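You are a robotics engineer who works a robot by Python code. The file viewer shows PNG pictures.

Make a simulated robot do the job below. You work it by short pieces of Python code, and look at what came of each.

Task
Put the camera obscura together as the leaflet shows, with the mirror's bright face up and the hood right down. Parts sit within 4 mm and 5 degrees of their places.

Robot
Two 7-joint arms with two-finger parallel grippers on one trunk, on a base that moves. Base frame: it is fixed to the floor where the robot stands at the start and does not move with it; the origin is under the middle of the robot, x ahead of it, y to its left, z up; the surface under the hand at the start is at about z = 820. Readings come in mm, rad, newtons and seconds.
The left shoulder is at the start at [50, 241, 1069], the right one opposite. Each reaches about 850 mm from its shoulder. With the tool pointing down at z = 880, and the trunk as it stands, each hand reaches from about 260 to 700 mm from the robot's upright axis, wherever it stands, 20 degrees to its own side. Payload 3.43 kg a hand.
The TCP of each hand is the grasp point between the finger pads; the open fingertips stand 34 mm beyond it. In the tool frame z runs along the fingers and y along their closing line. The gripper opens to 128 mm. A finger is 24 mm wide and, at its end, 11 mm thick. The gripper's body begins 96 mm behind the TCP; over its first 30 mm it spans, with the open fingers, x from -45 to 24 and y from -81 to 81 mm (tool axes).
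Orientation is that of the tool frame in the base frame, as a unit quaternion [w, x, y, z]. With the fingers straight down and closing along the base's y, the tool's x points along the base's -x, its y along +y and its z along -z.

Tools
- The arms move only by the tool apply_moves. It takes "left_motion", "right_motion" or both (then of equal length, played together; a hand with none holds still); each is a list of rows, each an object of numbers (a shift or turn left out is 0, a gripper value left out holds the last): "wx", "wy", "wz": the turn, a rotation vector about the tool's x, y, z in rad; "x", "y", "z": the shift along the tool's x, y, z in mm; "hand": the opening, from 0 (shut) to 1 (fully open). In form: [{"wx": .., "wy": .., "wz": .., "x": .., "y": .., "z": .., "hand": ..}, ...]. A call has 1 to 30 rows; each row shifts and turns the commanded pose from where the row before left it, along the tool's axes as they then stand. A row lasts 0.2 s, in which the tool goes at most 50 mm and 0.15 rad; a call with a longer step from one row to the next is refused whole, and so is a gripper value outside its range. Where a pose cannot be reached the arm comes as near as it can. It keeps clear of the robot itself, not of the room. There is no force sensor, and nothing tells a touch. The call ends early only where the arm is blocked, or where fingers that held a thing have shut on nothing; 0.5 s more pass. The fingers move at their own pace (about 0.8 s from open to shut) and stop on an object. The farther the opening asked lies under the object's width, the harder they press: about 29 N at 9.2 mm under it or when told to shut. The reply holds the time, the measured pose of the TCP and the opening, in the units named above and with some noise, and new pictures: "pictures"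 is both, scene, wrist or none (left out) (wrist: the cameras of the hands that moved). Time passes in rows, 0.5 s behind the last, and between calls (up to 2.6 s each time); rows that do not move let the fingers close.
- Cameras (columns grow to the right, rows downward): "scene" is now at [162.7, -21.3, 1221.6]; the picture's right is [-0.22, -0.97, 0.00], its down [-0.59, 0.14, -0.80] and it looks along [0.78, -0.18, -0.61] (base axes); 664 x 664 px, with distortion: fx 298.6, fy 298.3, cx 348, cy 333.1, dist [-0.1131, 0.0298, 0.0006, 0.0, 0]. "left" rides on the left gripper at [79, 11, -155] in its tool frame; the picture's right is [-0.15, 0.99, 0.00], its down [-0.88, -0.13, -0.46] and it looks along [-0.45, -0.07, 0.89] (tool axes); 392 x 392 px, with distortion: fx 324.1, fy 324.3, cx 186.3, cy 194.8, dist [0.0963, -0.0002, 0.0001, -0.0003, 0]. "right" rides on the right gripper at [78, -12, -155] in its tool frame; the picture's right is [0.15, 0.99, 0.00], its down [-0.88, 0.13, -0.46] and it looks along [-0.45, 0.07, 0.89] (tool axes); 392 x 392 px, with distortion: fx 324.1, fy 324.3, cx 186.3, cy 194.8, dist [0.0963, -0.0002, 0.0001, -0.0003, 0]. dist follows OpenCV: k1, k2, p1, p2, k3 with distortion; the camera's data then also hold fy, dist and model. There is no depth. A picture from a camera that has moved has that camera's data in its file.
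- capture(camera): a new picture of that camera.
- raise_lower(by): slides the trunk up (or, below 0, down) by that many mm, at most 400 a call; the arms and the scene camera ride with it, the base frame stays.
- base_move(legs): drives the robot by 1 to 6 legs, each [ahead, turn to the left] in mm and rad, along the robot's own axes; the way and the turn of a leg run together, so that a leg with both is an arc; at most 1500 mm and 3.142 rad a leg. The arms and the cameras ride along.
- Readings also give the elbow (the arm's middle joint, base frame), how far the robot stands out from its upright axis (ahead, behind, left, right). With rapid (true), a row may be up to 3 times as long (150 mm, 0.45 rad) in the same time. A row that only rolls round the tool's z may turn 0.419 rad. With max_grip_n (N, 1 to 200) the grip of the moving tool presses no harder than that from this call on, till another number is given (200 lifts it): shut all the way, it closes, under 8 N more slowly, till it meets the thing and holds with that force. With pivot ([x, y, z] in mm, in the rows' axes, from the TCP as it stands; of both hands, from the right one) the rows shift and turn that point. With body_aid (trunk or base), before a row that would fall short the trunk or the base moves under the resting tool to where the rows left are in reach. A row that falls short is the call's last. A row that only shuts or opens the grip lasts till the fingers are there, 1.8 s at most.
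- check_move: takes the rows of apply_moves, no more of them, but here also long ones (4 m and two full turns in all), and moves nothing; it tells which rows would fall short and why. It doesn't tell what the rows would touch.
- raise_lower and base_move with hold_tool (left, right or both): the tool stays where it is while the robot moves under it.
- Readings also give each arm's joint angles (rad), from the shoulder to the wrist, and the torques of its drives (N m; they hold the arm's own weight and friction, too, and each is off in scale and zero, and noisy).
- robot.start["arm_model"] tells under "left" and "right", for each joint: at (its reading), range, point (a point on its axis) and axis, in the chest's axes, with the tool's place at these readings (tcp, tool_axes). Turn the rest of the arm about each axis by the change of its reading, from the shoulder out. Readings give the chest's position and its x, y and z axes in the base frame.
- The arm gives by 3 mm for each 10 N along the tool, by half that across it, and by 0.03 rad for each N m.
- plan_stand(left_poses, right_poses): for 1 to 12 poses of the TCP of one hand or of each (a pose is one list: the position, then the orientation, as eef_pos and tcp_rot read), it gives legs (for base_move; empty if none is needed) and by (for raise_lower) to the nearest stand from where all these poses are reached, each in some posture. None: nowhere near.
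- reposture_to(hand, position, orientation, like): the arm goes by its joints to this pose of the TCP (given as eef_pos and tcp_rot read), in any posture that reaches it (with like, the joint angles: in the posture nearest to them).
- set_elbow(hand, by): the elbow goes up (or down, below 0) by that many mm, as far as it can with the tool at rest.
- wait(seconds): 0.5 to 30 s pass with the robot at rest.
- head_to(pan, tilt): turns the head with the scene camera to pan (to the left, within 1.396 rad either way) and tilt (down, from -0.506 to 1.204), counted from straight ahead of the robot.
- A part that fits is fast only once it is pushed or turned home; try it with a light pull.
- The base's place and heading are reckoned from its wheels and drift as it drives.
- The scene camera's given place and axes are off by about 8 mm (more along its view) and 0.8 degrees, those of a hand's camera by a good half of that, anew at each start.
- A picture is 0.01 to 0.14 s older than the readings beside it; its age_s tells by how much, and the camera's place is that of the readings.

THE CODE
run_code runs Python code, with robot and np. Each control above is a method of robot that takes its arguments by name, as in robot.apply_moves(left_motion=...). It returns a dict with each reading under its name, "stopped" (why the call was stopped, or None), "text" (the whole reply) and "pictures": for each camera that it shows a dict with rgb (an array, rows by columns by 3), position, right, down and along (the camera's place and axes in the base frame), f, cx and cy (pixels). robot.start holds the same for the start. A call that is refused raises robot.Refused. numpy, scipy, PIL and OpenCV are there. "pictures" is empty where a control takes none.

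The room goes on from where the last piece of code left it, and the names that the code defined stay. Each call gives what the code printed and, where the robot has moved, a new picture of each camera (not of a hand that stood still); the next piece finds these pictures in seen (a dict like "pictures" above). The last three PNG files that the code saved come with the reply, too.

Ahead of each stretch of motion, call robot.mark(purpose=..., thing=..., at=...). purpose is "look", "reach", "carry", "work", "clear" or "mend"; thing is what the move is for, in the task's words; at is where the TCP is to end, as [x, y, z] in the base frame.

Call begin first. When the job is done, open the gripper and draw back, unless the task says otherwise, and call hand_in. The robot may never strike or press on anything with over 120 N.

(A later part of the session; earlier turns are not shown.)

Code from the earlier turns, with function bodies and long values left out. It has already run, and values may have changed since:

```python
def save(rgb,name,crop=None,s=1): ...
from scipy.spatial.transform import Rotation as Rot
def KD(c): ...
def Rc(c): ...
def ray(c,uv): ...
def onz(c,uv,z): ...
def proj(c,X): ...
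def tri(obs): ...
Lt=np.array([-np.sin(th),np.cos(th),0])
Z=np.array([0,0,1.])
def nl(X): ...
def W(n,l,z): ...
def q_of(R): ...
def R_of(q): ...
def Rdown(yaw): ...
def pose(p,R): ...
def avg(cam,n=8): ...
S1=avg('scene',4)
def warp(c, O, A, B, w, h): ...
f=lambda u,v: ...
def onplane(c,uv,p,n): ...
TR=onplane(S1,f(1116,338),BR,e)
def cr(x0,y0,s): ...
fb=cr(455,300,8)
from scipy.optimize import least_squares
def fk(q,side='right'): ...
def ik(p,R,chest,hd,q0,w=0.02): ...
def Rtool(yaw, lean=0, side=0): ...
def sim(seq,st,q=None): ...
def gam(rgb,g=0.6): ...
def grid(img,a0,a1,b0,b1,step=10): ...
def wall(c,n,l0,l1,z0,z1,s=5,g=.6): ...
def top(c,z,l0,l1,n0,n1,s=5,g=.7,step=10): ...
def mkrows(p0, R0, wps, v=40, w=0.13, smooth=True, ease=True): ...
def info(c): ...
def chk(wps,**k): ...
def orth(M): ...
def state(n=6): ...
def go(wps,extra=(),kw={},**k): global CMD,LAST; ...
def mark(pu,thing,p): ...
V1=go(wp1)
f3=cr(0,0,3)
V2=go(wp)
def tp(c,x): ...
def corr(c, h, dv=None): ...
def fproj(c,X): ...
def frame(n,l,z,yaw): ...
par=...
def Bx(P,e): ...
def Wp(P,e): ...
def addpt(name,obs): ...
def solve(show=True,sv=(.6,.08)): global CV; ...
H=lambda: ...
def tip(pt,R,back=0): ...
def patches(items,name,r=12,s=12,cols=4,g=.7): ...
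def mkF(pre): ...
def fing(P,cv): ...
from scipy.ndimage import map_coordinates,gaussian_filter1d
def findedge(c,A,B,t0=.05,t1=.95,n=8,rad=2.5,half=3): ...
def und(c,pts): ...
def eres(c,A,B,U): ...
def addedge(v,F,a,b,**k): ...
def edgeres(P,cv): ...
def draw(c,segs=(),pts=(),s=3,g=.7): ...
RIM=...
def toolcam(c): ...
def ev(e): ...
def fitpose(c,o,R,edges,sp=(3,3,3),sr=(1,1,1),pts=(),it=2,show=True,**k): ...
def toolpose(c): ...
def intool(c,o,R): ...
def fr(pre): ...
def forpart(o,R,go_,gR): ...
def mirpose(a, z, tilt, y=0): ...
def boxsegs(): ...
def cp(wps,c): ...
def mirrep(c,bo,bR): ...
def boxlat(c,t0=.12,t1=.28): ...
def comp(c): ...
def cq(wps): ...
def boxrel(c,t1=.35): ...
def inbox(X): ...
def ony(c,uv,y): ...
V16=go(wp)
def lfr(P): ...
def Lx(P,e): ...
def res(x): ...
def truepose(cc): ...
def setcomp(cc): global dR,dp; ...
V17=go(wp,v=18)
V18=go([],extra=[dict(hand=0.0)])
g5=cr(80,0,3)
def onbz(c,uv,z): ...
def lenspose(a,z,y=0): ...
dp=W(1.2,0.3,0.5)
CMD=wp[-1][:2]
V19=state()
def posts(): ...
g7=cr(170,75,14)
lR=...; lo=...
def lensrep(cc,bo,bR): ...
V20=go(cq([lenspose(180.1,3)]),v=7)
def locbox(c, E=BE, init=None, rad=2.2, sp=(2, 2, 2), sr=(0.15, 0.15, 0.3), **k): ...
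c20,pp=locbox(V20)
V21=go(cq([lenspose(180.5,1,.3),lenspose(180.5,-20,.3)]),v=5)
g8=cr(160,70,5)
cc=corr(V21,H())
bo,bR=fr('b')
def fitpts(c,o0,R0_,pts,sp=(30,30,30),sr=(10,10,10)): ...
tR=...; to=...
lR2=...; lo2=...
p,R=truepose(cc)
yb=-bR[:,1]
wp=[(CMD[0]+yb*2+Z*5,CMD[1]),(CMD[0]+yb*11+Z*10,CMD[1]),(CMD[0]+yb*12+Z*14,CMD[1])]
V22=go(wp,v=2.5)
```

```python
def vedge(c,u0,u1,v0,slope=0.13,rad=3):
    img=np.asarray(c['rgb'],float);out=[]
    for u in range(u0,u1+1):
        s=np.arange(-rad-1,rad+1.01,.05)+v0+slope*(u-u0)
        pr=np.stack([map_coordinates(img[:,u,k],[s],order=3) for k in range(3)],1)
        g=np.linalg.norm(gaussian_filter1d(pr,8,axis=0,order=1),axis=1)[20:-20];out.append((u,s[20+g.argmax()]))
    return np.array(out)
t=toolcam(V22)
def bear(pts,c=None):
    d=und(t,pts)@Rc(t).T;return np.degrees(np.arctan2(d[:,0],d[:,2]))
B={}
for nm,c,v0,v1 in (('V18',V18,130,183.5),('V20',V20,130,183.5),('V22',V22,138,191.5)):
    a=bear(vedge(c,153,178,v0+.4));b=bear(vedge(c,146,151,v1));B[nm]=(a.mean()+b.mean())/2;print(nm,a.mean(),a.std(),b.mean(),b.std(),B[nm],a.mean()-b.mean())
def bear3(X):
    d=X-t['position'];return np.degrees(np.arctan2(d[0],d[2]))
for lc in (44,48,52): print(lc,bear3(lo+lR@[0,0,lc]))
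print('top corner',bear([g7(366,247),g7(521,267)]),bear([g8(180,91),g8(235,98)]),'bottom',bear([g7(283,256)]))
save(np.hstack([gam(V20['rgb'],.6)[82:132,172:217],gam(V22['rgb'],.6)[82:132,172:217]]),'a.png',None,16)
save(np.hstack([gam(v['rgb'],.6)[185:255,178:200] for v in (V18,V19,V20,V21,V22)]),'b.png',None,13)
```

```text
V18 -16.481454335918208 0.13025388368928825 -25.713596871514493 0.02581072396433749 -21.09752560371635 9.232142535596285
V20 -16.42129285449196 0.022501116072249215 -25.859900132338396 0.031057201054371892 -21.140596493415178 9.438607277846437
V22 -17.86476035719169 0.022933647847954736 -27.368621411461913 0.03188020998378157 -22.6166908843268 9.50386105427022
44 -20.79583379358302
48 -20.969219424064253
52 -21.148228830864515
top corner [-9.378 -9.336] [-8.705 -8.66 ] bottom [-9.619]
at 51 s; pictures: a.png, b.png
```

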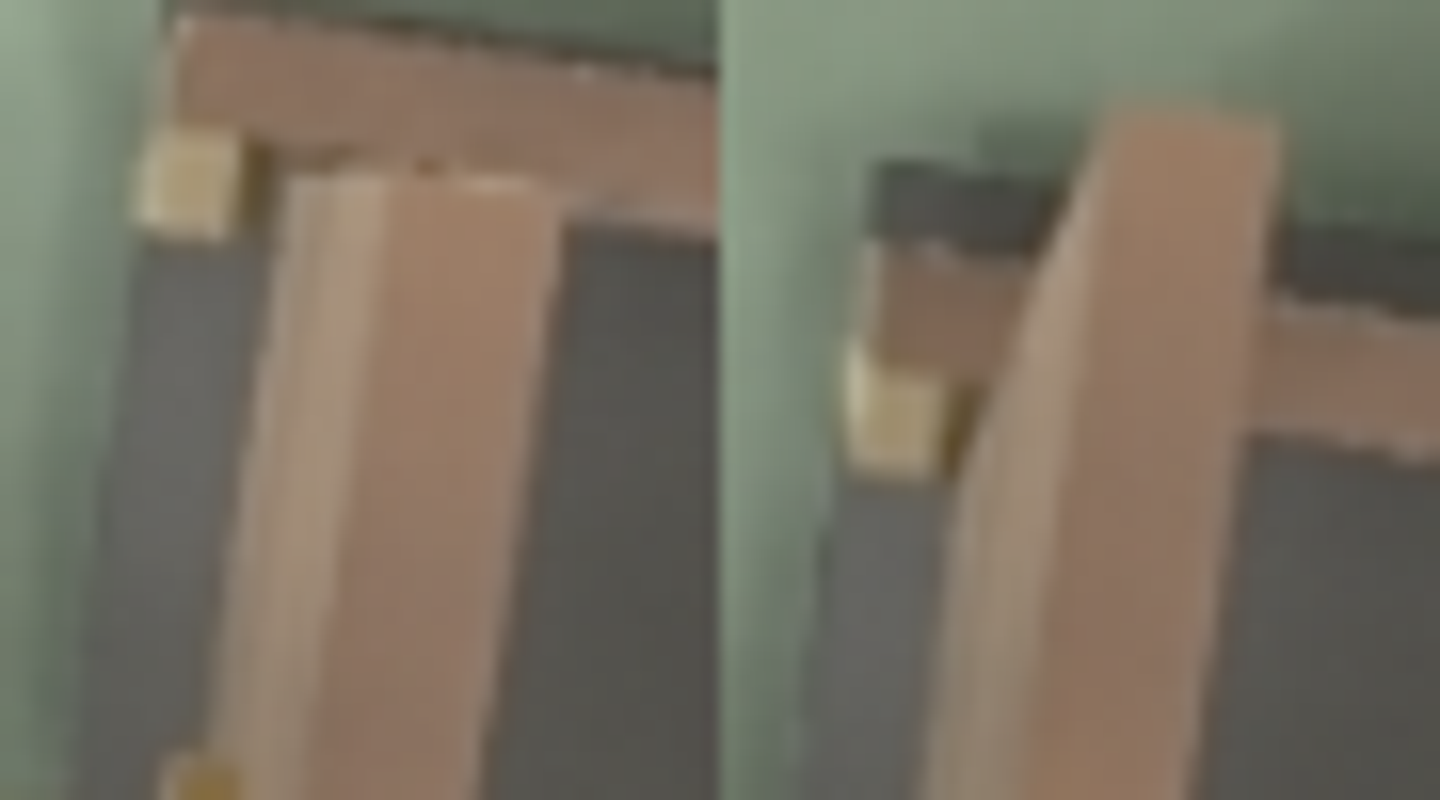

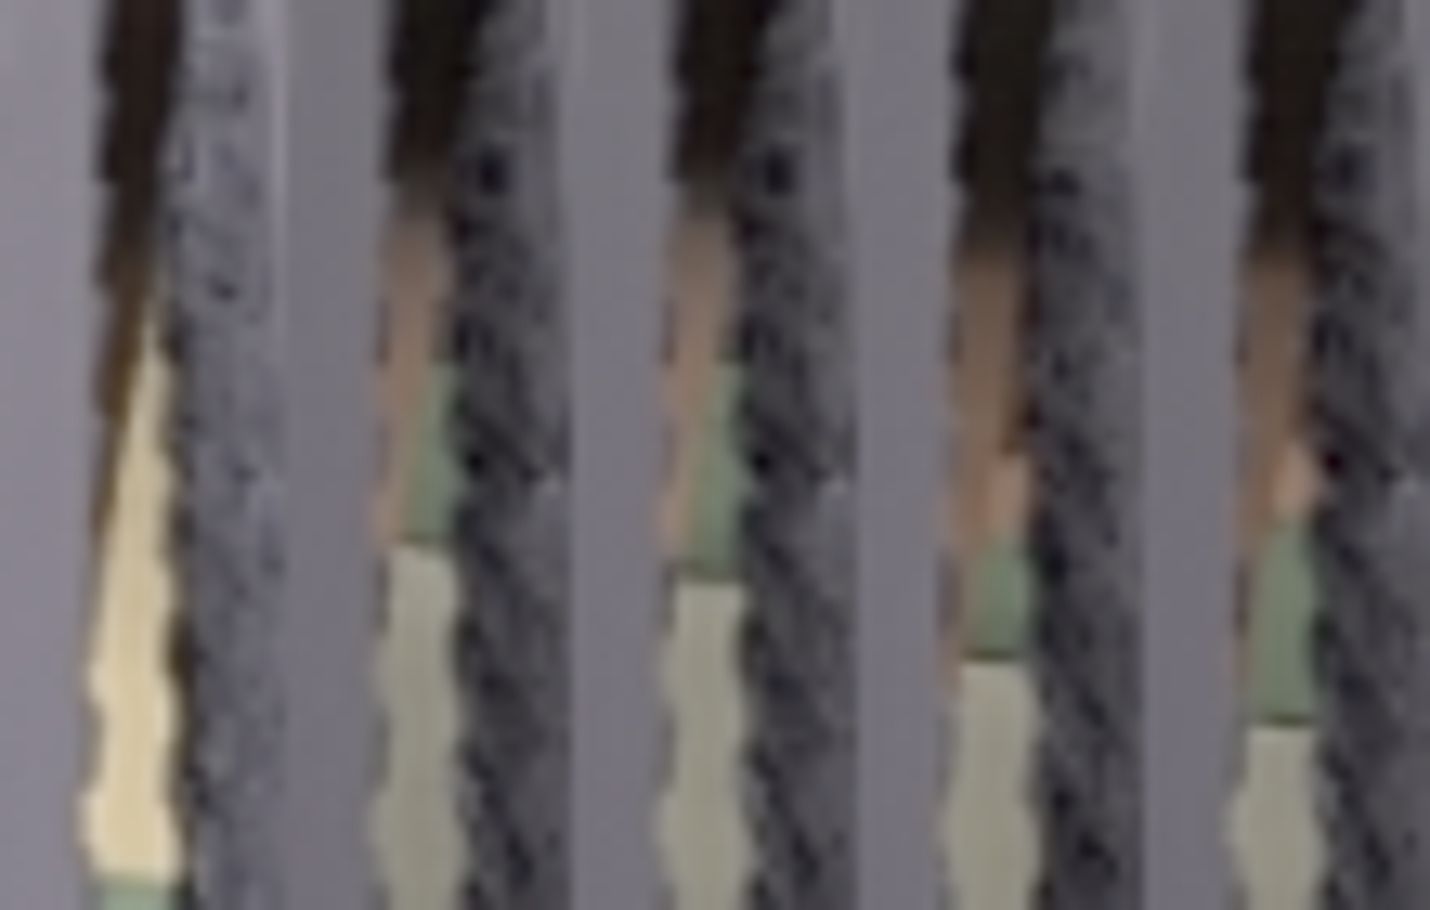

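```python
g9=cr(172,82,16)
par['lhw']=49.1
lo_old,lR_old=lo.copy(),lR.copy()
def inplane(obs,o0,R0_,dist=None):
    def mk(x):
        Ry=Rot.from_euler('y',x[2],degrees=True).as_matrix();pv=np.array([0,0,24.]);return pv+Ry@(o0-pv)+[x[0],0,x[1]],Ry@R0_
    def res(x):
        o,R=mk(x);r=[(bear3(o+R@ev(e))-b)/s for e,b,s in obs]
        if dist: r.append((np.linalg.norm((o+R@[0,0,50]-t['position'])[[0,2]])-dist)/1.0)
        return np.r_[r,x[1]/(3 if dist else .3),x[2]/(20 if dist else .3)]
    s=least_squares(res,np.zeros(3));print(s.x,s.fun);return mk(s.x)
lo1,lR1=inplane([('0,-lhw,lh',-9.36,.05),('0,0,50',-21.14,.1),('0,-lhw,0',-9.62,.06)],lo,lR)
b0=bear3(lo1+lR1@[0,0,50]);d0=np.linalg.norm((lo1+lR1@[0,0,50]-t['position'])[[0,2]])
lo,lR=inplane([('0,-lhw,lh',-8.68,.05),('0,0,50',b0-1.476,.03),('0,-lhw,0',bear([g9(235,455)])[0],.2)],lo1,lR1,d0/1.0069)
BE2=[RIM[i]+(k,) for i,k in ((0,dict(t0=.12,t1=.22)),(1,dict(t0=.03,t1=.6)),(2,dict(t0=.14,t1=.99,n=20)),(3,dict(t0=.03,t1=.6)),(4,dict(t0=.4,t1=.95)),(5,dict(t0=.4)),(6,{}),(7,{}))]+[('186,-hw+t,0','188.5,-hw+t,0',dict(n=4,half=1))]
c22,pp=locbox(V22,BE2);lensrep(c22,*fr('b'))
print('post',onbz(c22,g9(232,378),0),onbz(c22,g9(215,478),0), 'V20',onbz(c20,g9(248,138),0),onbz(c20,g9(283,177),3))
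```

```text
[-0.26  -0.009 -0.025] [-0.06   0.199 -0.023 -0.029 -0.084]
[ 2.019 -2.302 -9.592] [-0.095  0.14  -0.478  0.02  -0.767 -0.48 ]
change [ 0.16 -0.15 -0.08  0.01 -0.12 -0.02] sd [0.13 0.09 0.23 0.13 0.13 0.04]
   [0.3 0.2 0.  0.1 0.1 0.1 0.2 0.2]
   [ 0.2  0.1  0.   0.   0.1  0.2 -0.1  0. ]
   [ 0.  -0.3 -0.2 -0.1 -0.4  0.  -0.1 -0.3 -0.1 -0.1  0.1 -0.1  0.2 -0.1  0.4  0.  -0.2]
   [-0.1 -0.1 -0.2 -0.1  0.   0.  -0.2 -0.2]
   [ 0.1  0.   0.2 -0.  -0.  -0.  -0.  -0. ]
   [ 0.1 -0.1  0.   0.1 -0.   0.1  0.1 -0.2]
   [-0.1 -0.2 -0.2 -0.3 -0.2 -0.2  0.   0.1]
   [ 0.1  0.1  0.1  0.1  0.   0.1 -0.1  0.1]
   [0.  0.  0.  0.2]
0,-lhw,0 [180.37 -45.47 -10.93]
0,lhw,0 [180.35  51.35   5.46]
0,-lhw,lh [180.56 -62.67  90.61]
0,lhw,lh [180.55  34.15 107.01]
post [185.106 -50.211   0.   ] [185.28  -45.123   0.   ] V20 [185.115 -50.881   0.   ] [183.087 -49.193   3.   ]
at 51 s; pictures: none, as the robot has not moved
```

```python
setcomp(c22)
def lenspose2(y,z,tau,a=180.1):
    bo,bR=fr('b');R=bR@Rot.from_euler('x',tau,degrees=True).as_matrix()
    return forpart(bo+bR@[a,y,z]+R@[0,par['lhw'],0],R,lo,lR)
wp=cq([lenspose2(-48.7,-7.5,8),lenspose2(-49.5,-5.5,4.5)])
chk(wp+cq([lenspose2(-49.3,-8,0),lenspose2(-49.1,-104,0)]),v=10)
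p,R=lenspose2(-49.1,-104,0);print([nl(p+R@x).round() for x in ([-45,0,-96],[-55,0,-150],[-50,0,-236],[0,0,-236])])
mark("mend","lens board",wp[-1][0])
V23=go(wp,v=4)
c23,pp=locbox(V23,BE2,show=False);lensrep(c23,*fr('b'))
print([bear(vedge(c,153,178,138.4)).mean() for c in (V22,V23)])
save(np.hstack([gam(V22['rgb'],.6)[82:132,172:217],gam(V23['rgb'],.6)[82:132,172:217]]),'a.png',None,16)
```

```text
dp [-0.031  0.997  0.77 ] [-0.06  -0.216  0.051]
13 rows
every row is in reach
[array([ 699.,  645., 1015.]), array([ 672.,  646., 1062.]), array([ 647.,  647., 1145.]), array([ 695.,  645., 1162.])]
tcp [ 781.5  642.3 1043. ] cmd [ 783.4  642.7 1043.1] rot err deg [-0.08 -0.23  0.1 ] open 5.4 
q [ 1.49  1.04 -1.18  1.18 -1.98  1.73  1.09] tau [13.54  1.18  5.93  0.6  -0.45 -0.14 -0.02] elbow [ 576.  395. 1192.] chest [303.9, 370.9, 1199.3]
0,-lhw,0 [179.85 -49.17  -5.19]
0,lhw,0 [179.77  48.72   2.56]
0,-lhw,lh [179.9  -57.3   97.48]
0,lhw,lh [179.81  40.6  105.23]
[np.float64(-17.86476035719169), np.float64(-17.862172682846584)]
at 52 s; pictures: scene, right, a.png
```

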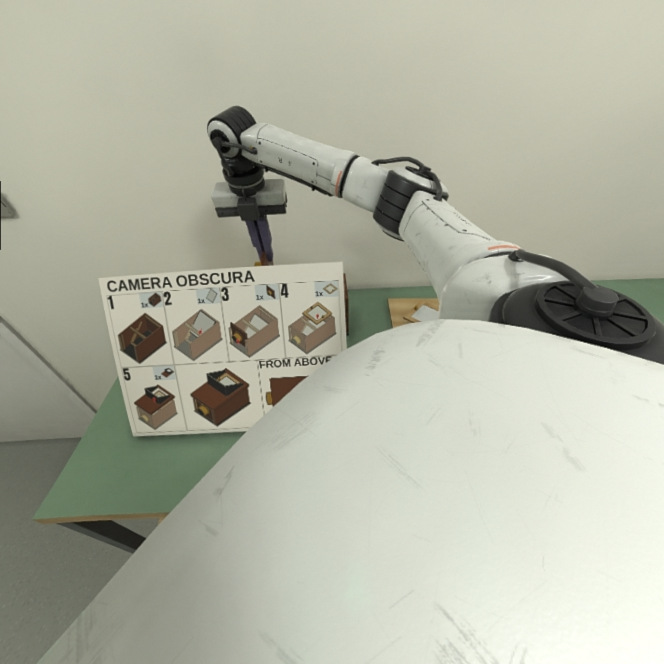

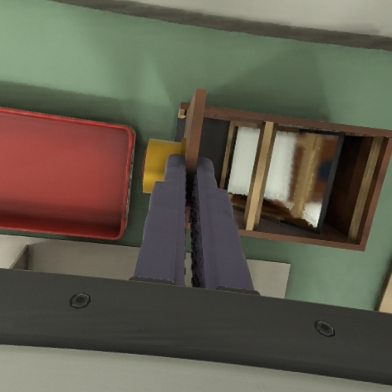

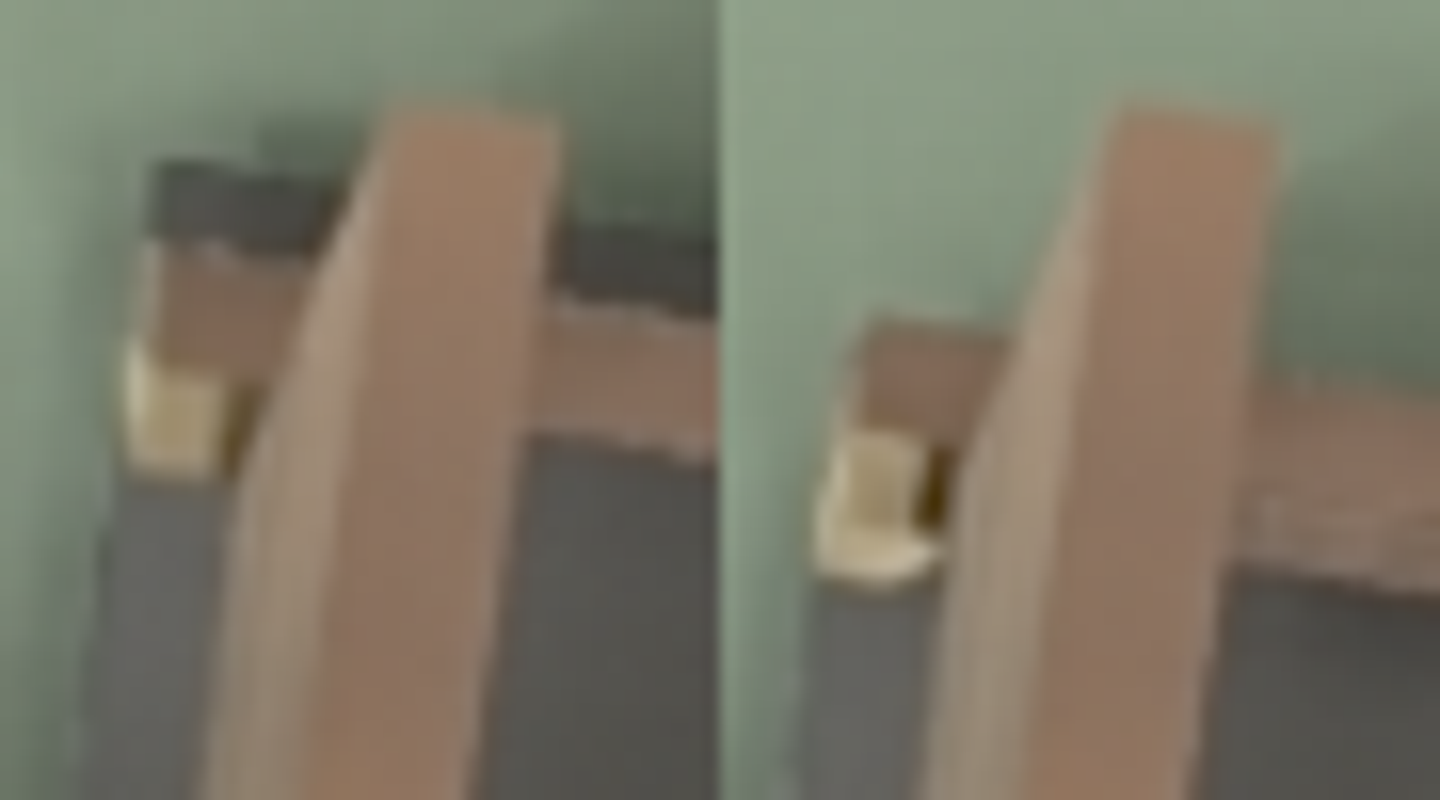

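```python
sh=Wp(par,'lp_n,lp_l,lp_z')-onz(S1,fb(297,735),821);print('leaflet top corner',nl(TR+sh))
wp=cq([lenspose2(-49.9,-6,1.5,180.3),lenspose2(-49.6,-8,0,180.3)])
V24=go(wp,v=3)
c24,pp=locbox(V24,BE2,init=toolpose(V24),show=False);lensrep(c24,*fr('b'))
print([bear(vedge(c,153,178,138.4)).mean() for c in (V22,V24)])
save(draw(c24,boxsegs()+posts(),pp,s=5,g=.6)[350:1350,800:],'a.png')
```

```text
leaflet top corner [ 616.894  488.25  1087.533]
tcp [ 772.9  642.5 1043.3] cmd [ 774.4  643.2 1036.2] rot err deg [0.26 0.16 0.21] open 5.4 
q [ 1.46  1.08 -1.19  1.32 -2.02  1.7   1.18] tau [ 6.12 -0.27  2.68  0.76  1.22  0.34  0.04] elbow [ 570.  379. 1187.] chest [302.2, 371.1, 1198.2]
0,-lhw,0 [180.31 -49.24   0.04]
0,lhw,0 [180.5   48.96  -0.46]
0,-lhw,lh [180.05 -48.72 103.03]
0,lhw,lh [180.23  49.48 102.53]
[np.float64(-17.86476035719169), np.float64(-17.924145060153613)]
at 53 s; pictures: scene, right, a.png
```

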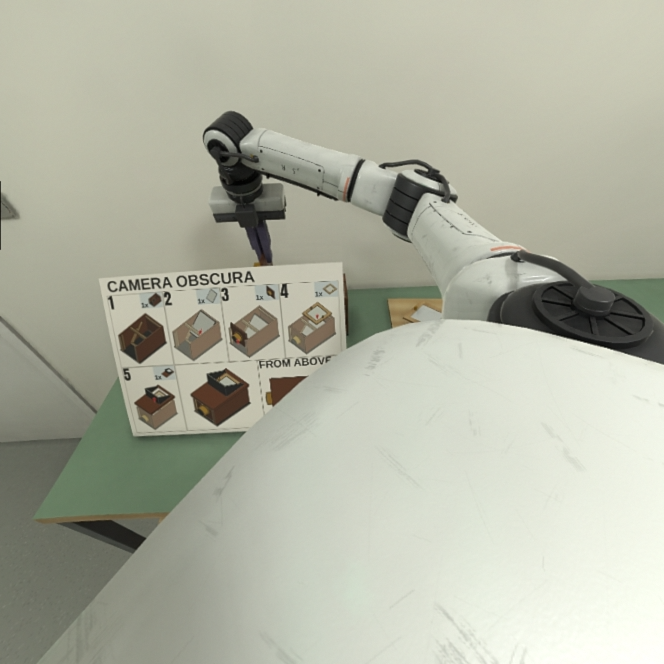

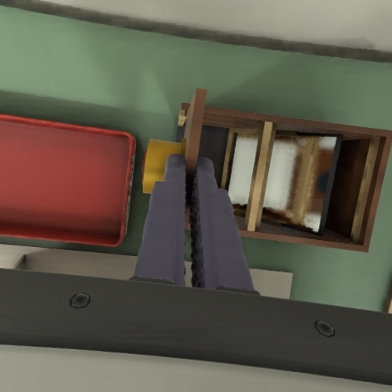

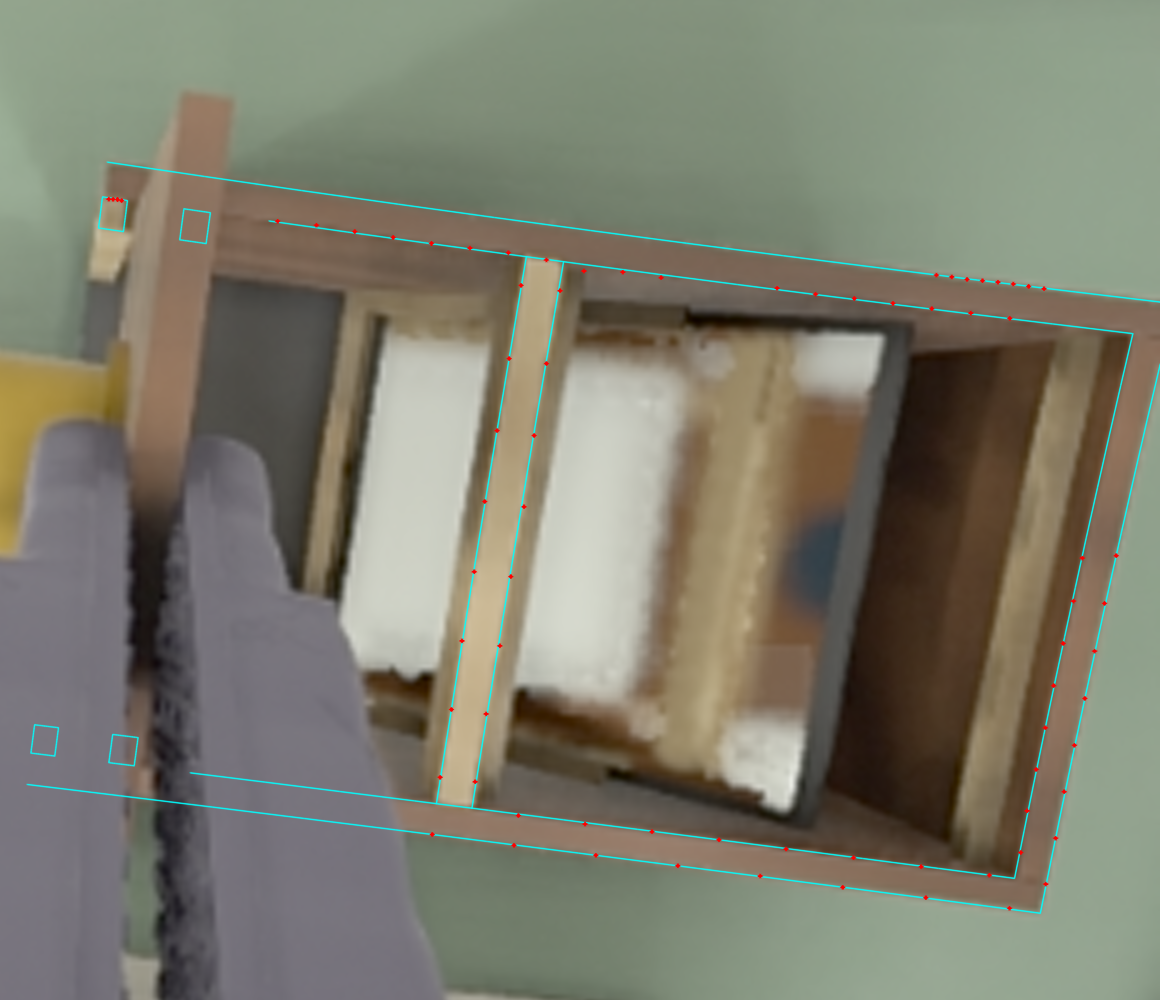

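```python
def lsegs(o,R):
    E=[('lt,-lhw,lh','lt,lhw,lh'),('-lt,-lhw,lh','-lt,lhw,lh'),('lt,-lhw,0','lt,lhw,0'),('lt,-lhw,0','lt,-lhw,lh'),('lt,lhw,0','-lt,lhw,0')]
    return [(o+R@ev(a),o+R@ev(b)) for a,b in E]
ims=[draw(toolcam(V18),lsegs(lo1,lR1),s=8,g=.6),draw(toolcam(V20),lsegs(lo1,lR1),s=8,g=.6),draw(toolcam(V23),lsegs(lo,lR),s=8,g=.6),draw(toolcam(V24),lsegs(lo,lR),s=8,g=.6)]
save(np.hstack([i[85*8:250*8,172*8:215*8] for i in ims]),'a.png')
patches([(V16,f3(*p)) for p in [(579,249),(603,252),(526,637),(547,640)]]+[(V17,g5(*p)) for p in [(330,274),(361,278),(263,756),(289,759)]],'b.png')
save(np.hstack([gam(V2['rgb'],.6)[0:45,115:160],gam(V1['rgb'],.6)[72:117,198:243]]),'c.png',None,15)
```

```text
at 53 s; pictures: a.png, b.png, c.png
```

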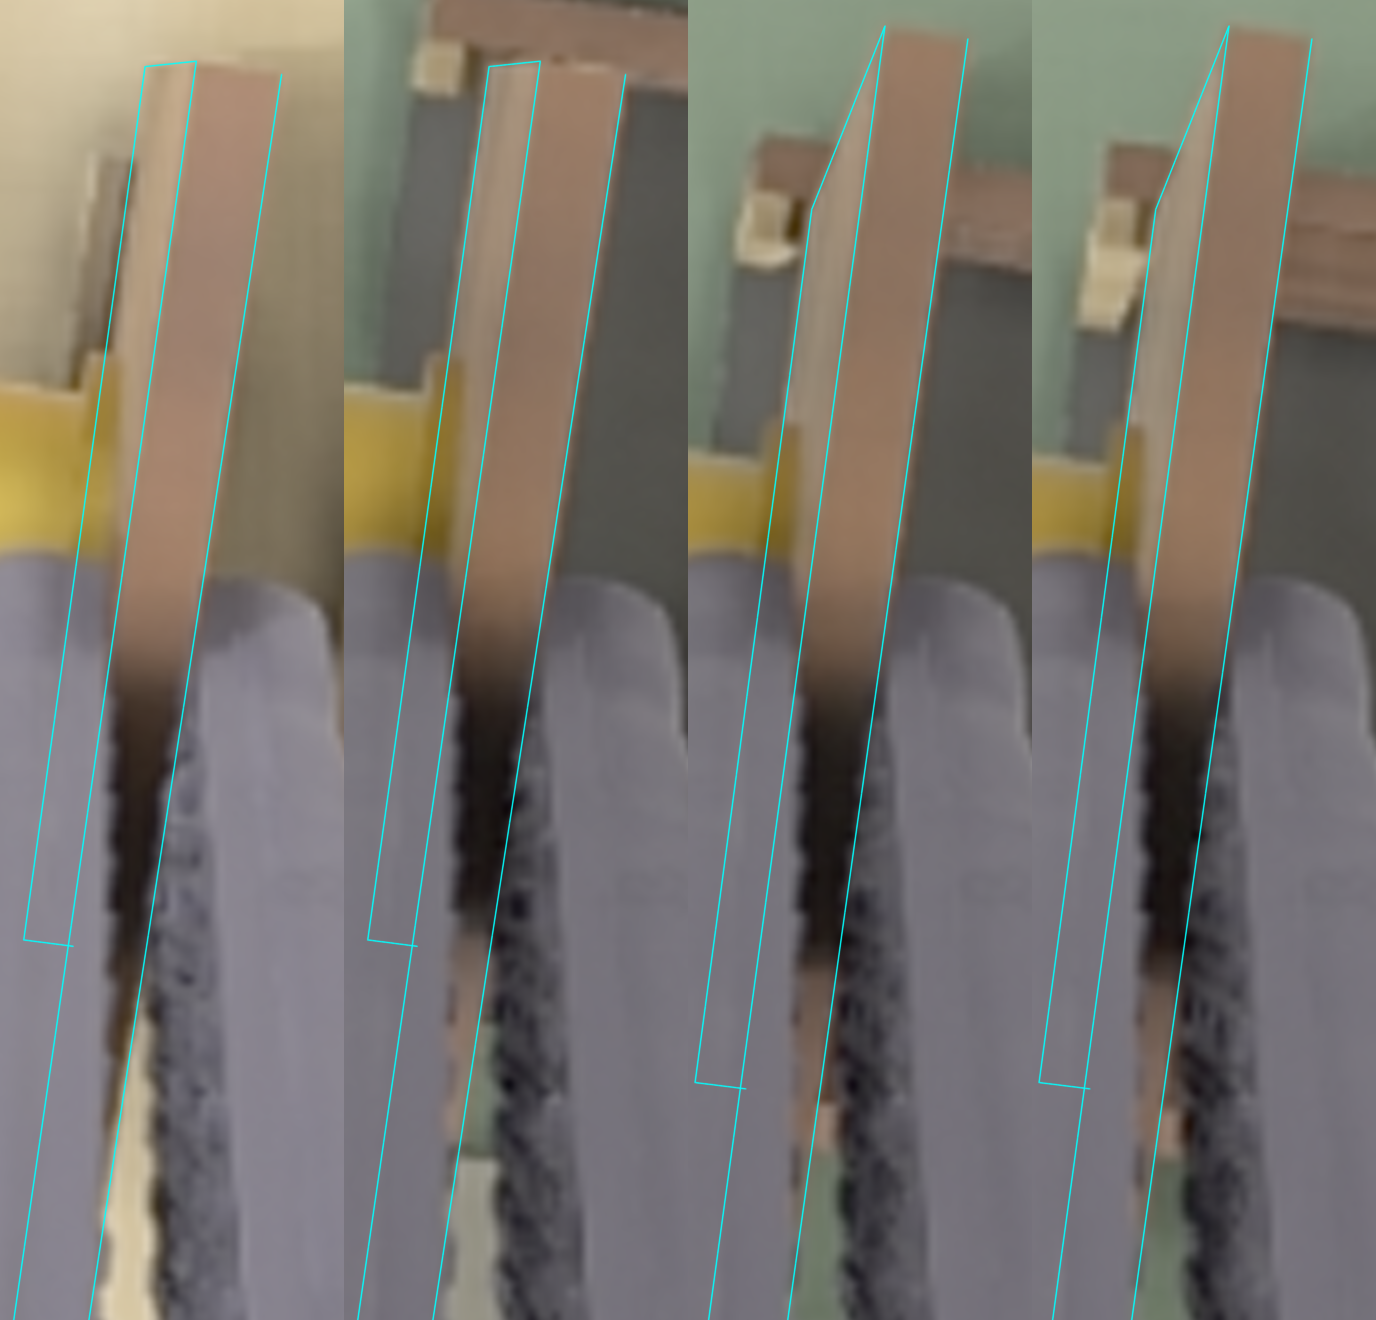

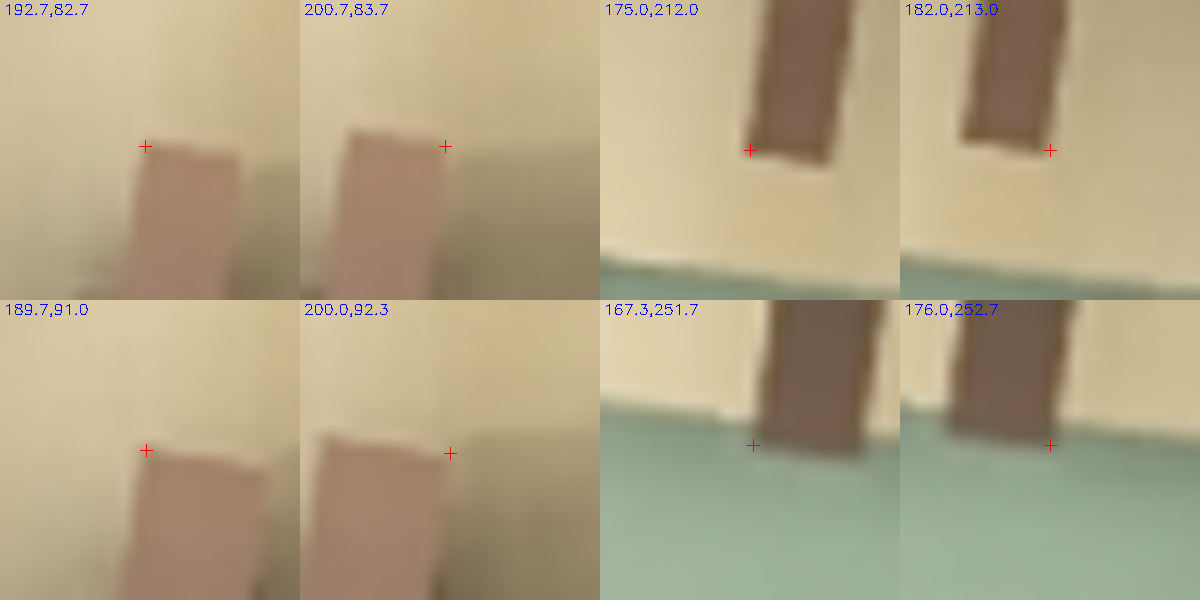

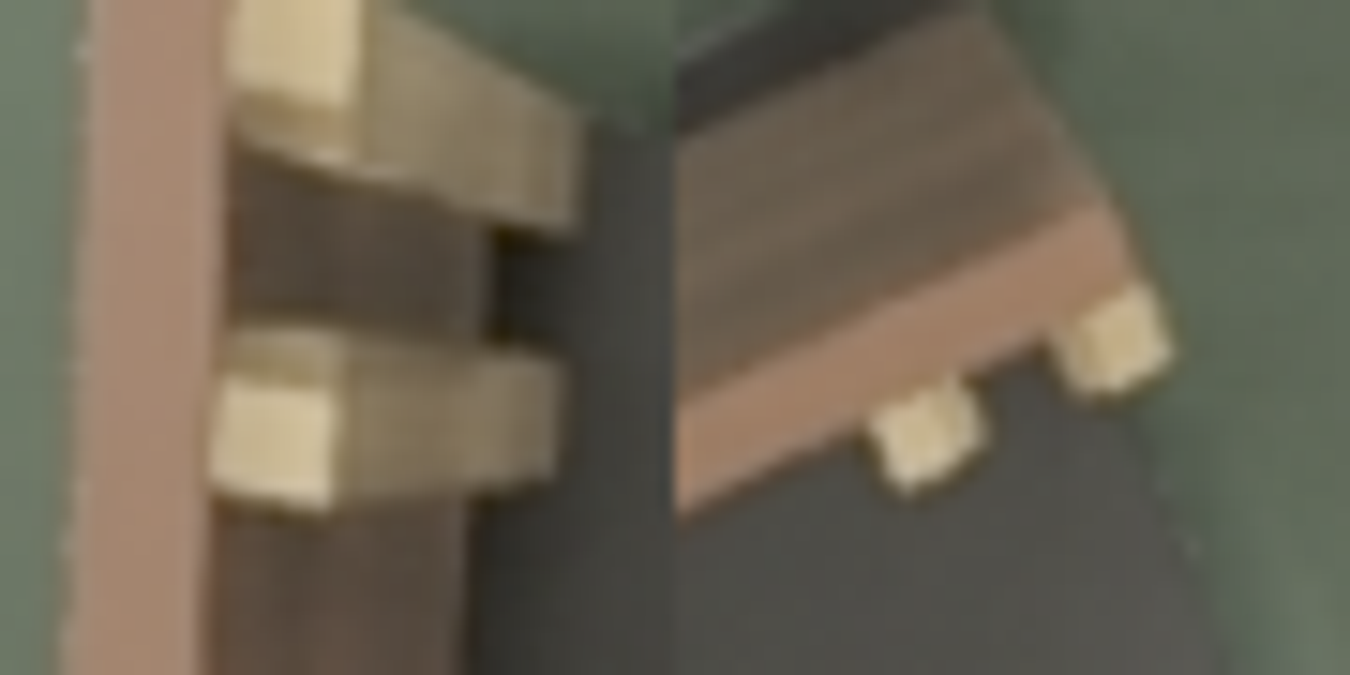

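```python
wp=cq([lenspose2(-49.4,-4.2,3.5,180.2),lenspose2(-51.0,-4.2,3.3,180.2)])
mark("mend","lens board",wp[-1][0])
V25=go(wp,v=2.5)
c25,pp=locbox(V25,BE2,show=True);lensrep(c25,*fr('b'))
print([bear(vedge(c,153,178,138.4)).mean() for c in (V22,V24,V25)])
ims=[draw(toolcam(v),lsegs(lo,lR),s=14,g=.6) for v in (V23,V25)]
save(np.hstack([i[85*14:130*14,172*14:215*14] for i in ims]),'a.png')
```

```text
tcp [ 780.7  643.3 1042.4] cmd [ 782.5  642.8 1043.3] rot err deg [-0.3   0.14  0.33] open 5.4 
q [ 1.48  1.05 -1.19  1.21 -2.    1.72  1.12] tau [13.9   1.87  6.3   1.12 -0.36 -0.1  -0.11] elbow [ 573.  391. 1192.] chest [303.5, 371.3, 1199.7]
change [ 0.   -2.08 -0.59  0.03 -0.14  0.23] sd [0.13 0.08 0.22 0.14 0.14 0.05]
   [ 0.   0.   0.   0.   0.   0.   0.  -0.1]
   [ 0.1 -0.   0.   0.2  0.3  0.  -0.2  0. ]
   [ 0.3  0.   0.1 -2.1 -0.8 -0.2 -0.8 -0.   0.4  0.2  0.1  0.3  0.2  0.4  0.4]
   [-0.1 -0.1 -0.   0.   0.  -0.1 -0.3 -0.3]
   [ 0.1  0.3  0.1  0.   0.1  0.  -0.1  0. ]
   [ 0.1 -0.1  0.1 -0.   0.   0.1  0.  -0.3]
   [-0.2 -0.2  0.1 -0.4 -0.1 -0.2  0.2 -0.1]
   [ 0.2  0.   0.   0.2 -0.   0.1 -0.   0.1]
   [-0.1 -0.1 -0.1 -0.1]
0,-lhw,0 [179.99 -49.65  -4.02]
0,lhw,0 [180.4   48.39   1.58]
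0,-lhw,lh [180.21 -55.53  98.8 ]
0,lhw,lh [180.62  42.51 104.4 ]
[np.float64(-17.86476035719169), np.float64(-17.924145060153613), np.float64(-17.932259173541198)]
at 55 s; pictures: scene, right, a.png
```

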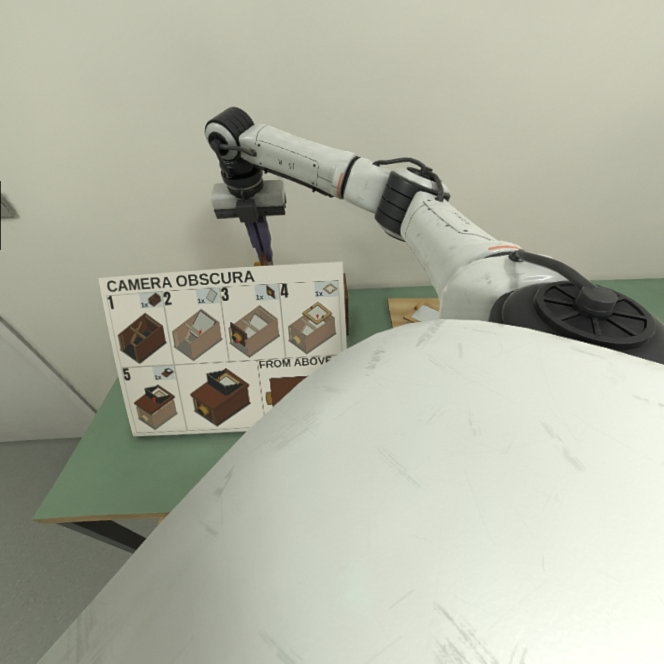

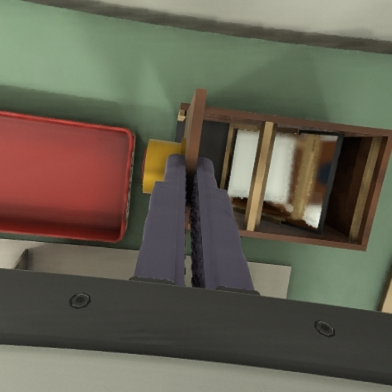

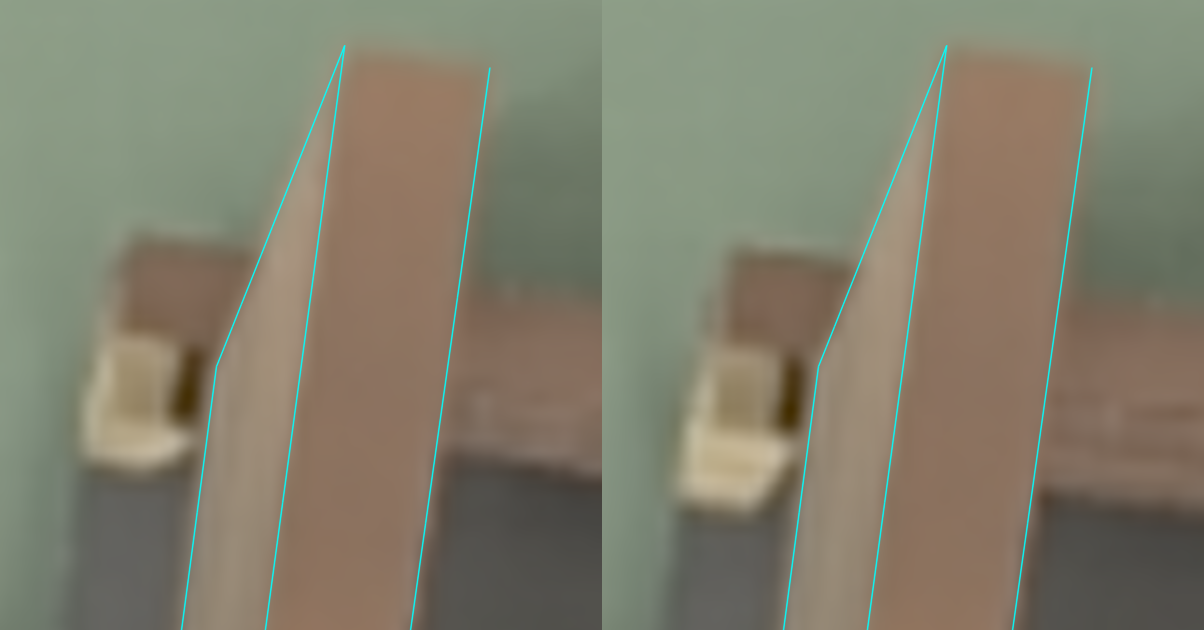

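```python
def lpedge(cc):
    A=Wp(par,'lp_n,lp_l,lp_z');pts=findedge(cc,A+Lt*5,A+Lt*40,rad=5,n=6)
    return np.mean([inbox(onz(cc,u,A[2]))[1] for u in pts])
def trayedge(cc):
    X=[onz(c22,u,850) for u in [(20,100),(110,111)]];pts=findedge(cc,X[0],X[1],rad=4,n=8)
    return np.median([inbox(onz(cc,u,850))[1] for u in pts])
for n,c in (('19',CV['V19']),('20',c20),('22',c22),('23',c23),('24',c24),('25',c25)): print(n,round(lpedge(c),2),round(trayedge(c),2),nl(truepose(c)[0]).round(1),nl(c['p']).round(1),nl(c['pm']).round(1))
```

```text
19 120.36 -28.6 [ 781.   640.1 1061.2] [ 780.1  641.4 1060.3] [ 782.6  640.1 1060.5]
20 121.58 -28.99 [ 779.2  641.7 1050.5] [ 777.6  643.4 1049.9] [ 778.7  642.2 1049.9]
22 121.0 -28.8 [ 790.2  641.9 1041. ] [ 788.8  642.3 1041.2] [ 790.2  642.5 1042.6]
23 120.29 -27.4 [ 783.2  641.5 1042.7] [ 781.5  642.3 1043. ] [ 783.6  642.2 1042.7]
24 120.26 -27.0 [ 773.5  642.1 1043.2] [ 772.9  642.5 1043.3] [ 775.1  642.8 1043.3]
25 120.93 -26.23 [ 781.1  642.2 1042.7] [ 780.7  643.3 1042.4] [ 783.   642.9 1044.2]
at 55 s; pictures: none, as the robot has not moved
```

```python
wp=cq([lenspose2(-51.3,-4.5,2.3,180.2),lenspose2(-51.3,-6.5,1.5,180.2)])
V26=go(wp,v=1.0)
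c26,pp=locbox(V26,BE2,init=(toolpose(V26)[0]+W(.5,-1,0),V26['R']),show=False);lensrep(c26,*fr('b'))
print([bear(vedge(c,153,178,138.4)).mean() for c in (V25,V26)],lpedge(c26),trayedge(c26),nl(V26['pm']))
```

```text
tcp [ 777.7  641.8 1037.2] cmd [ 779.1  643.  1039.3] rot err deg [ 0.14 -0.03  0.49] open 5.4 
q [ 1.46  1.07 -1.19  1.27 -2.01  1.7   1.16] tau [13.48  1.17  6.52  0.51 -0.47 -0.27 -0.06] elbow [ 574.  385. 1187.] chest [303.4, 371.3, 1199.7]
0,-lhw,0 [179.61 -50.75  -6.57]
0,lhw,0 [180.16  47.42  -4.25]
0,-lhw,lh [179.33 -53.17  96.39]
0,lhw,lh [179.88  45.    98.71]
[np.float64(-17.932259173541198), np.float64(-17.93063710040458)] 120.52764134908615 -26.57897630807316 [ 779.717  640.972 1038.5  ]
at 56 s; pictures: scene, right
```

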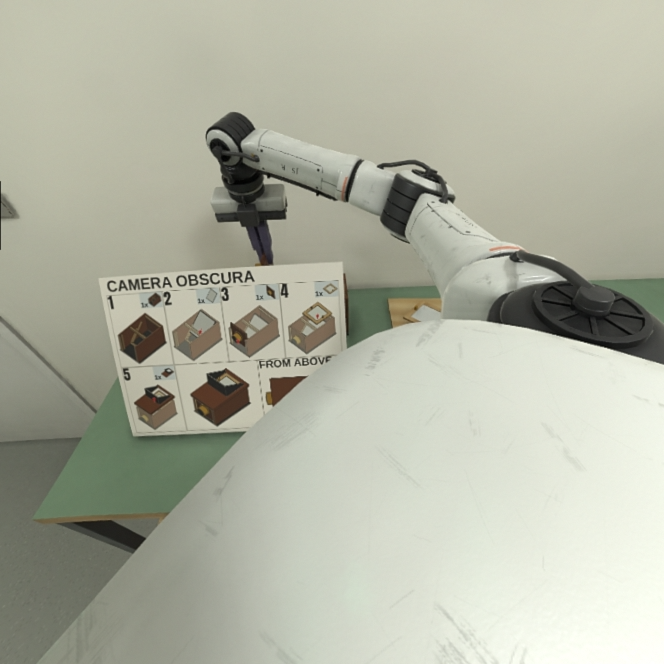

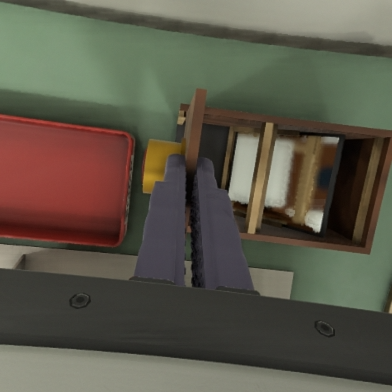

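```python
lo,lR=inplane([('0,-lhw,lh',-8.67,.05),('0,0,50',b0-1.476-.066,.03),('0,-lhw,0',bear([g9(235,455)])[0]-.14,.2)],lo1,lR1,d0/1.0069)
lensrep(c26,*fr('b'))
p,R=truepose(c26);print(nl(CMD[0]-p),nl(dp))
dp=W(.3,1.2,.8)
wp=cq([lenspose2(-49.9,-11,0.3,180.2),lenspose2(-49.7,-18,0,180.2),lenspose2(-49.7,-36,0,180.2)])
mark("work","lens board",lenspose2(-49.7,-104,0)[0])
V27=go(wp,v=4)
BE3=BE2[:4]+[RIM[4]+(dict(t0=.55),),RIM[5]+(dict(t0=.55),)]+BE2[6:]
c27,pp=locbox(V27,BE3,init=(toolpose(V27)[0]+W(.7,-.7,0),V27['R']),show=True);lensrep(c27,*fr('b'))
print([bear(vedge(c,153,178,138.4)).mean() for c in (V25,V27)],nl(V27['pm']))
```

```text
[  2.062  -2.302 -10.011] [-0.089  0.132 -0.446  0.033 -0.767 -0.501]
0,-lhw,0 [179.62 -50.09  -6.91]
0,lhw,0 [180.16  48.06  -3.88]
0,-lhw,lh [179.33 -53.27  96.03]
0,lhw,lh [179.87  44.88  99.06]
[0.844 1.529 0.988] [-0.031  0.997  0.77 ]
tcp [ 774.9  642.5 1006.8] cmd [ 774.7  643.3 1008.2] rot err deg [-0.19  0.04  0.26] open 5.4 
q [ 1.39  1.1  -1.21  1.35 -2.04  1.63  1.22] tau [12.86  1.66  6.61  0.57 -0.38 -0.29 -0.05] elbow [ 575.  373. 1177.] chest [303.4, 371.2, 1199.7]
change [-0.25 -1.26 -0.39 -0.02  0.02  0.01] sd [0.11 0.09 0.29 0.14 0.14 0.05]
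   [-0.1  0.  -0.2 -0.2 -0.2]
   [ 0.2  0.2  0.1 -0.1  0.   0.2  0. ]
   [ 0.1 -0.1 -0.1  0.3  0.3  0.5  0.7 -0.7 -0.5 -1.   0.2  0.   0.1  0.2  0.4  0.1  0.3  0.2  0.2]
   [-0.2 -0.1 -0.1 -0.1 -0.1  0.   0.  -0.2]
   [-0.1 -0.2 -0.  -0.2 -0.1 -0.2  0.1 -0. ]
   [ 0.1  0.2 -0.   0.1 -0.   0.1 -0.   0.2]
   [-0.6 -0.5 -0.3 -0.1]
0,-lhw,0 [179.85 -50.15 -35.91]
0,lhw,0 [180.3   48.05 -36.3 ]
0,-lhw,lh [179.83 -49.73  67.08]
0,lhw,lh [180.28  48.47  66.68]
[np.float64(-17.932259173541198), np.float64(-17.931610552790215)] [ 775.074  642.342 1007.2  ]
at 59 s; pictures: scene, right
```

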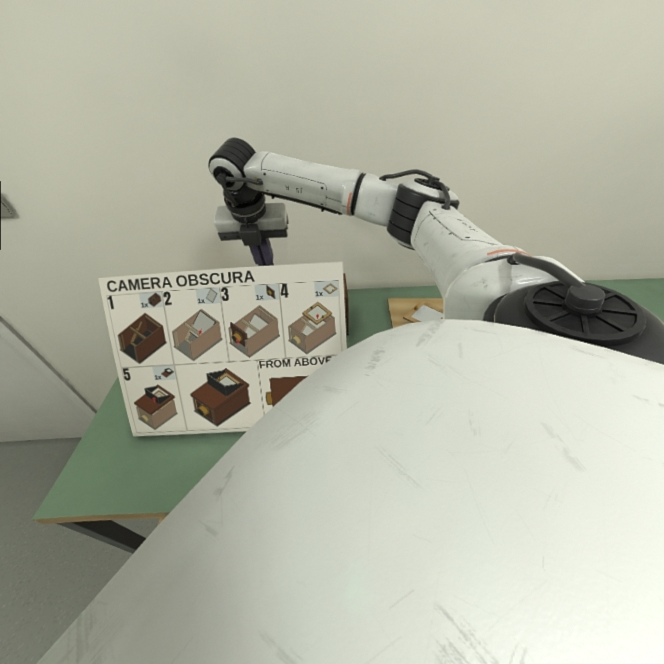

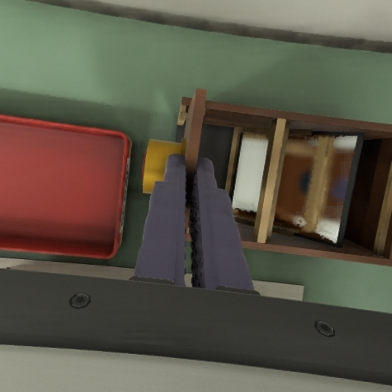

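```python
LAST=robot.set_elbow(hand='right',by=50);print(LAST['stopped'])
V28=state();info(V28)
c28,pp=locbox(V28,BE3,init=truepose(c27),show=False);lensrep(c28,*fr('b'))
print([bear(vedge(c,153,178,138.4)).mean() for c in (V25,V28)],nl(V28['pm']))
```

```text
None
tcp [ 774.7  642.5 1006.9] cmd [ 774.7  643.3 1008.2] rot err deg [-0.17  0.07  0.23] open 5.4 
q [ 1.77  1.11 -1.77  1.35 -1.82  1.47  1.28] tau [12.56 -2.32  7.24 -0.97 -0.34 -0.23 -0.05] elbow [ 572.  369. 1226.] chest [303.4, 371.2, 1199.8]
0,-lhw,0 [179.92 -50.07 -35.71]
0,lhw,0 [180.33  48.13 -36.08]
0,-lhw,lh [179.89 -49.68  67.28]
0,lhw,lh [180.3   48.52  66.91]
[np.float64(-17.932259173541198), np.float64(-17.931937151805183)] [ 774.934  642.366 1007.3  ]
at 60 s; pictures: scene
```

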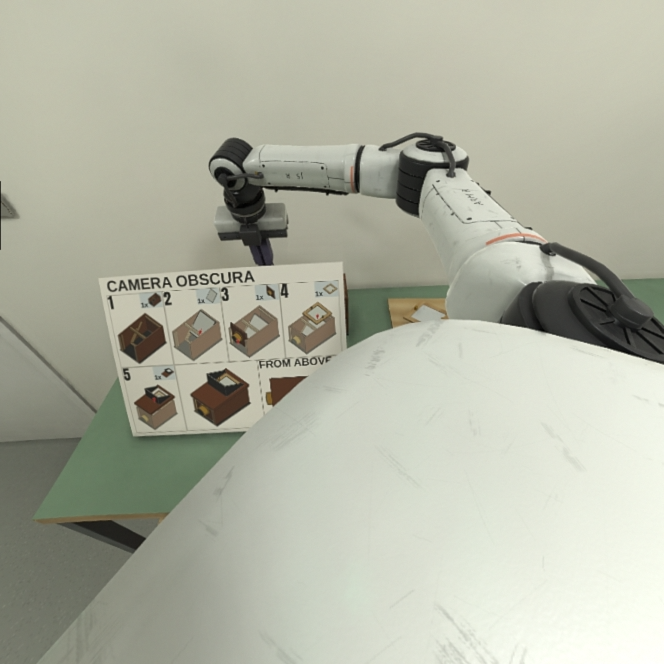

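```python
wp=cq([lenspose2(-49.4,-45,0.1,180.3),lenspose2(-49.4,-105.5,0.1,180.3)])
V29=go(wp,v=8)
BE4=[RIM[i]+(k,) for i,k in ((0,dict(t0=.4,t1=.88)),(1,dict(t0=.35,t1=.7)),(2,dict(t0=.5,t1=.99)),(3,dict(t0=.4,t1=.8)),(6,{}),(7,{}))]
c29,pp=locbox(V29,BE4,init=(toolpose(V29)[0]+W(.2,-.5,0),V29['R']),show=True,rad=3);lensrep(c29,*fr('b'))
print([bear(vedge(c,153,178,138.4)).mean() for c in (V25,V29)],nl(V29['pm']))
save(gam(V29['rgb'],.6),'a.png',(100,40,392,300),4)
```

```text
tcp [771.5 642.4 939.2] cmd [774.6 643.4 938.8] rot err deg [-0.15  0.33  0.15] open 5.4 
q [ 1.67  1.11 -1.83  1.35 -1.84  1.31  1.34] tau [11.28 -1.44  6.03 -1.04 -0.14 -0.17 -0.03] elbow [ 573.  375. 1208.] chest [303.0, 371.4, 1199.3]
change [-0.11  1.23 -0.56 -0.01 -0.04  0.06] sd [0.08 0.14 0.3  0.13 0.14 0.07]
   [-0.2 -0.  -0.1 -0.  -0.  -0.1 -0.2  0. ]
   [ 0.2  0.3  0.1  0.   0.2 -0.3  0.1  0. ]
   [ 0.3  0.2  0.1 -1.2  0.   0.1  0.2  0. ]
   [-0.2 -0.1 -0.1 -0.1 -0.2  0.4 -0.2 -0.2]
   [ 0.1 -0.1  0.1  0.1  0.2  0.2  0.5  0.1]
   [ 0.  -0.2 -0.1 -0.1 -0.1 -0.1 -0.2 -0.2]
0,-lhw,0 [ 179.73  -49.29 -103.26]
0,lhw,0 [ 180.08   48.91 -103.99]
0,-lhw,lh [179.81 -48.53  -0.28]
0,lhw,lh [180.16  49.67  -1.01]
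[np.float64(-17.932259173541198), np.float64(-17.933882517521862)] [774.89  642.948 939.7  ]
at 62 s; pictures: scene, right, a.png
```

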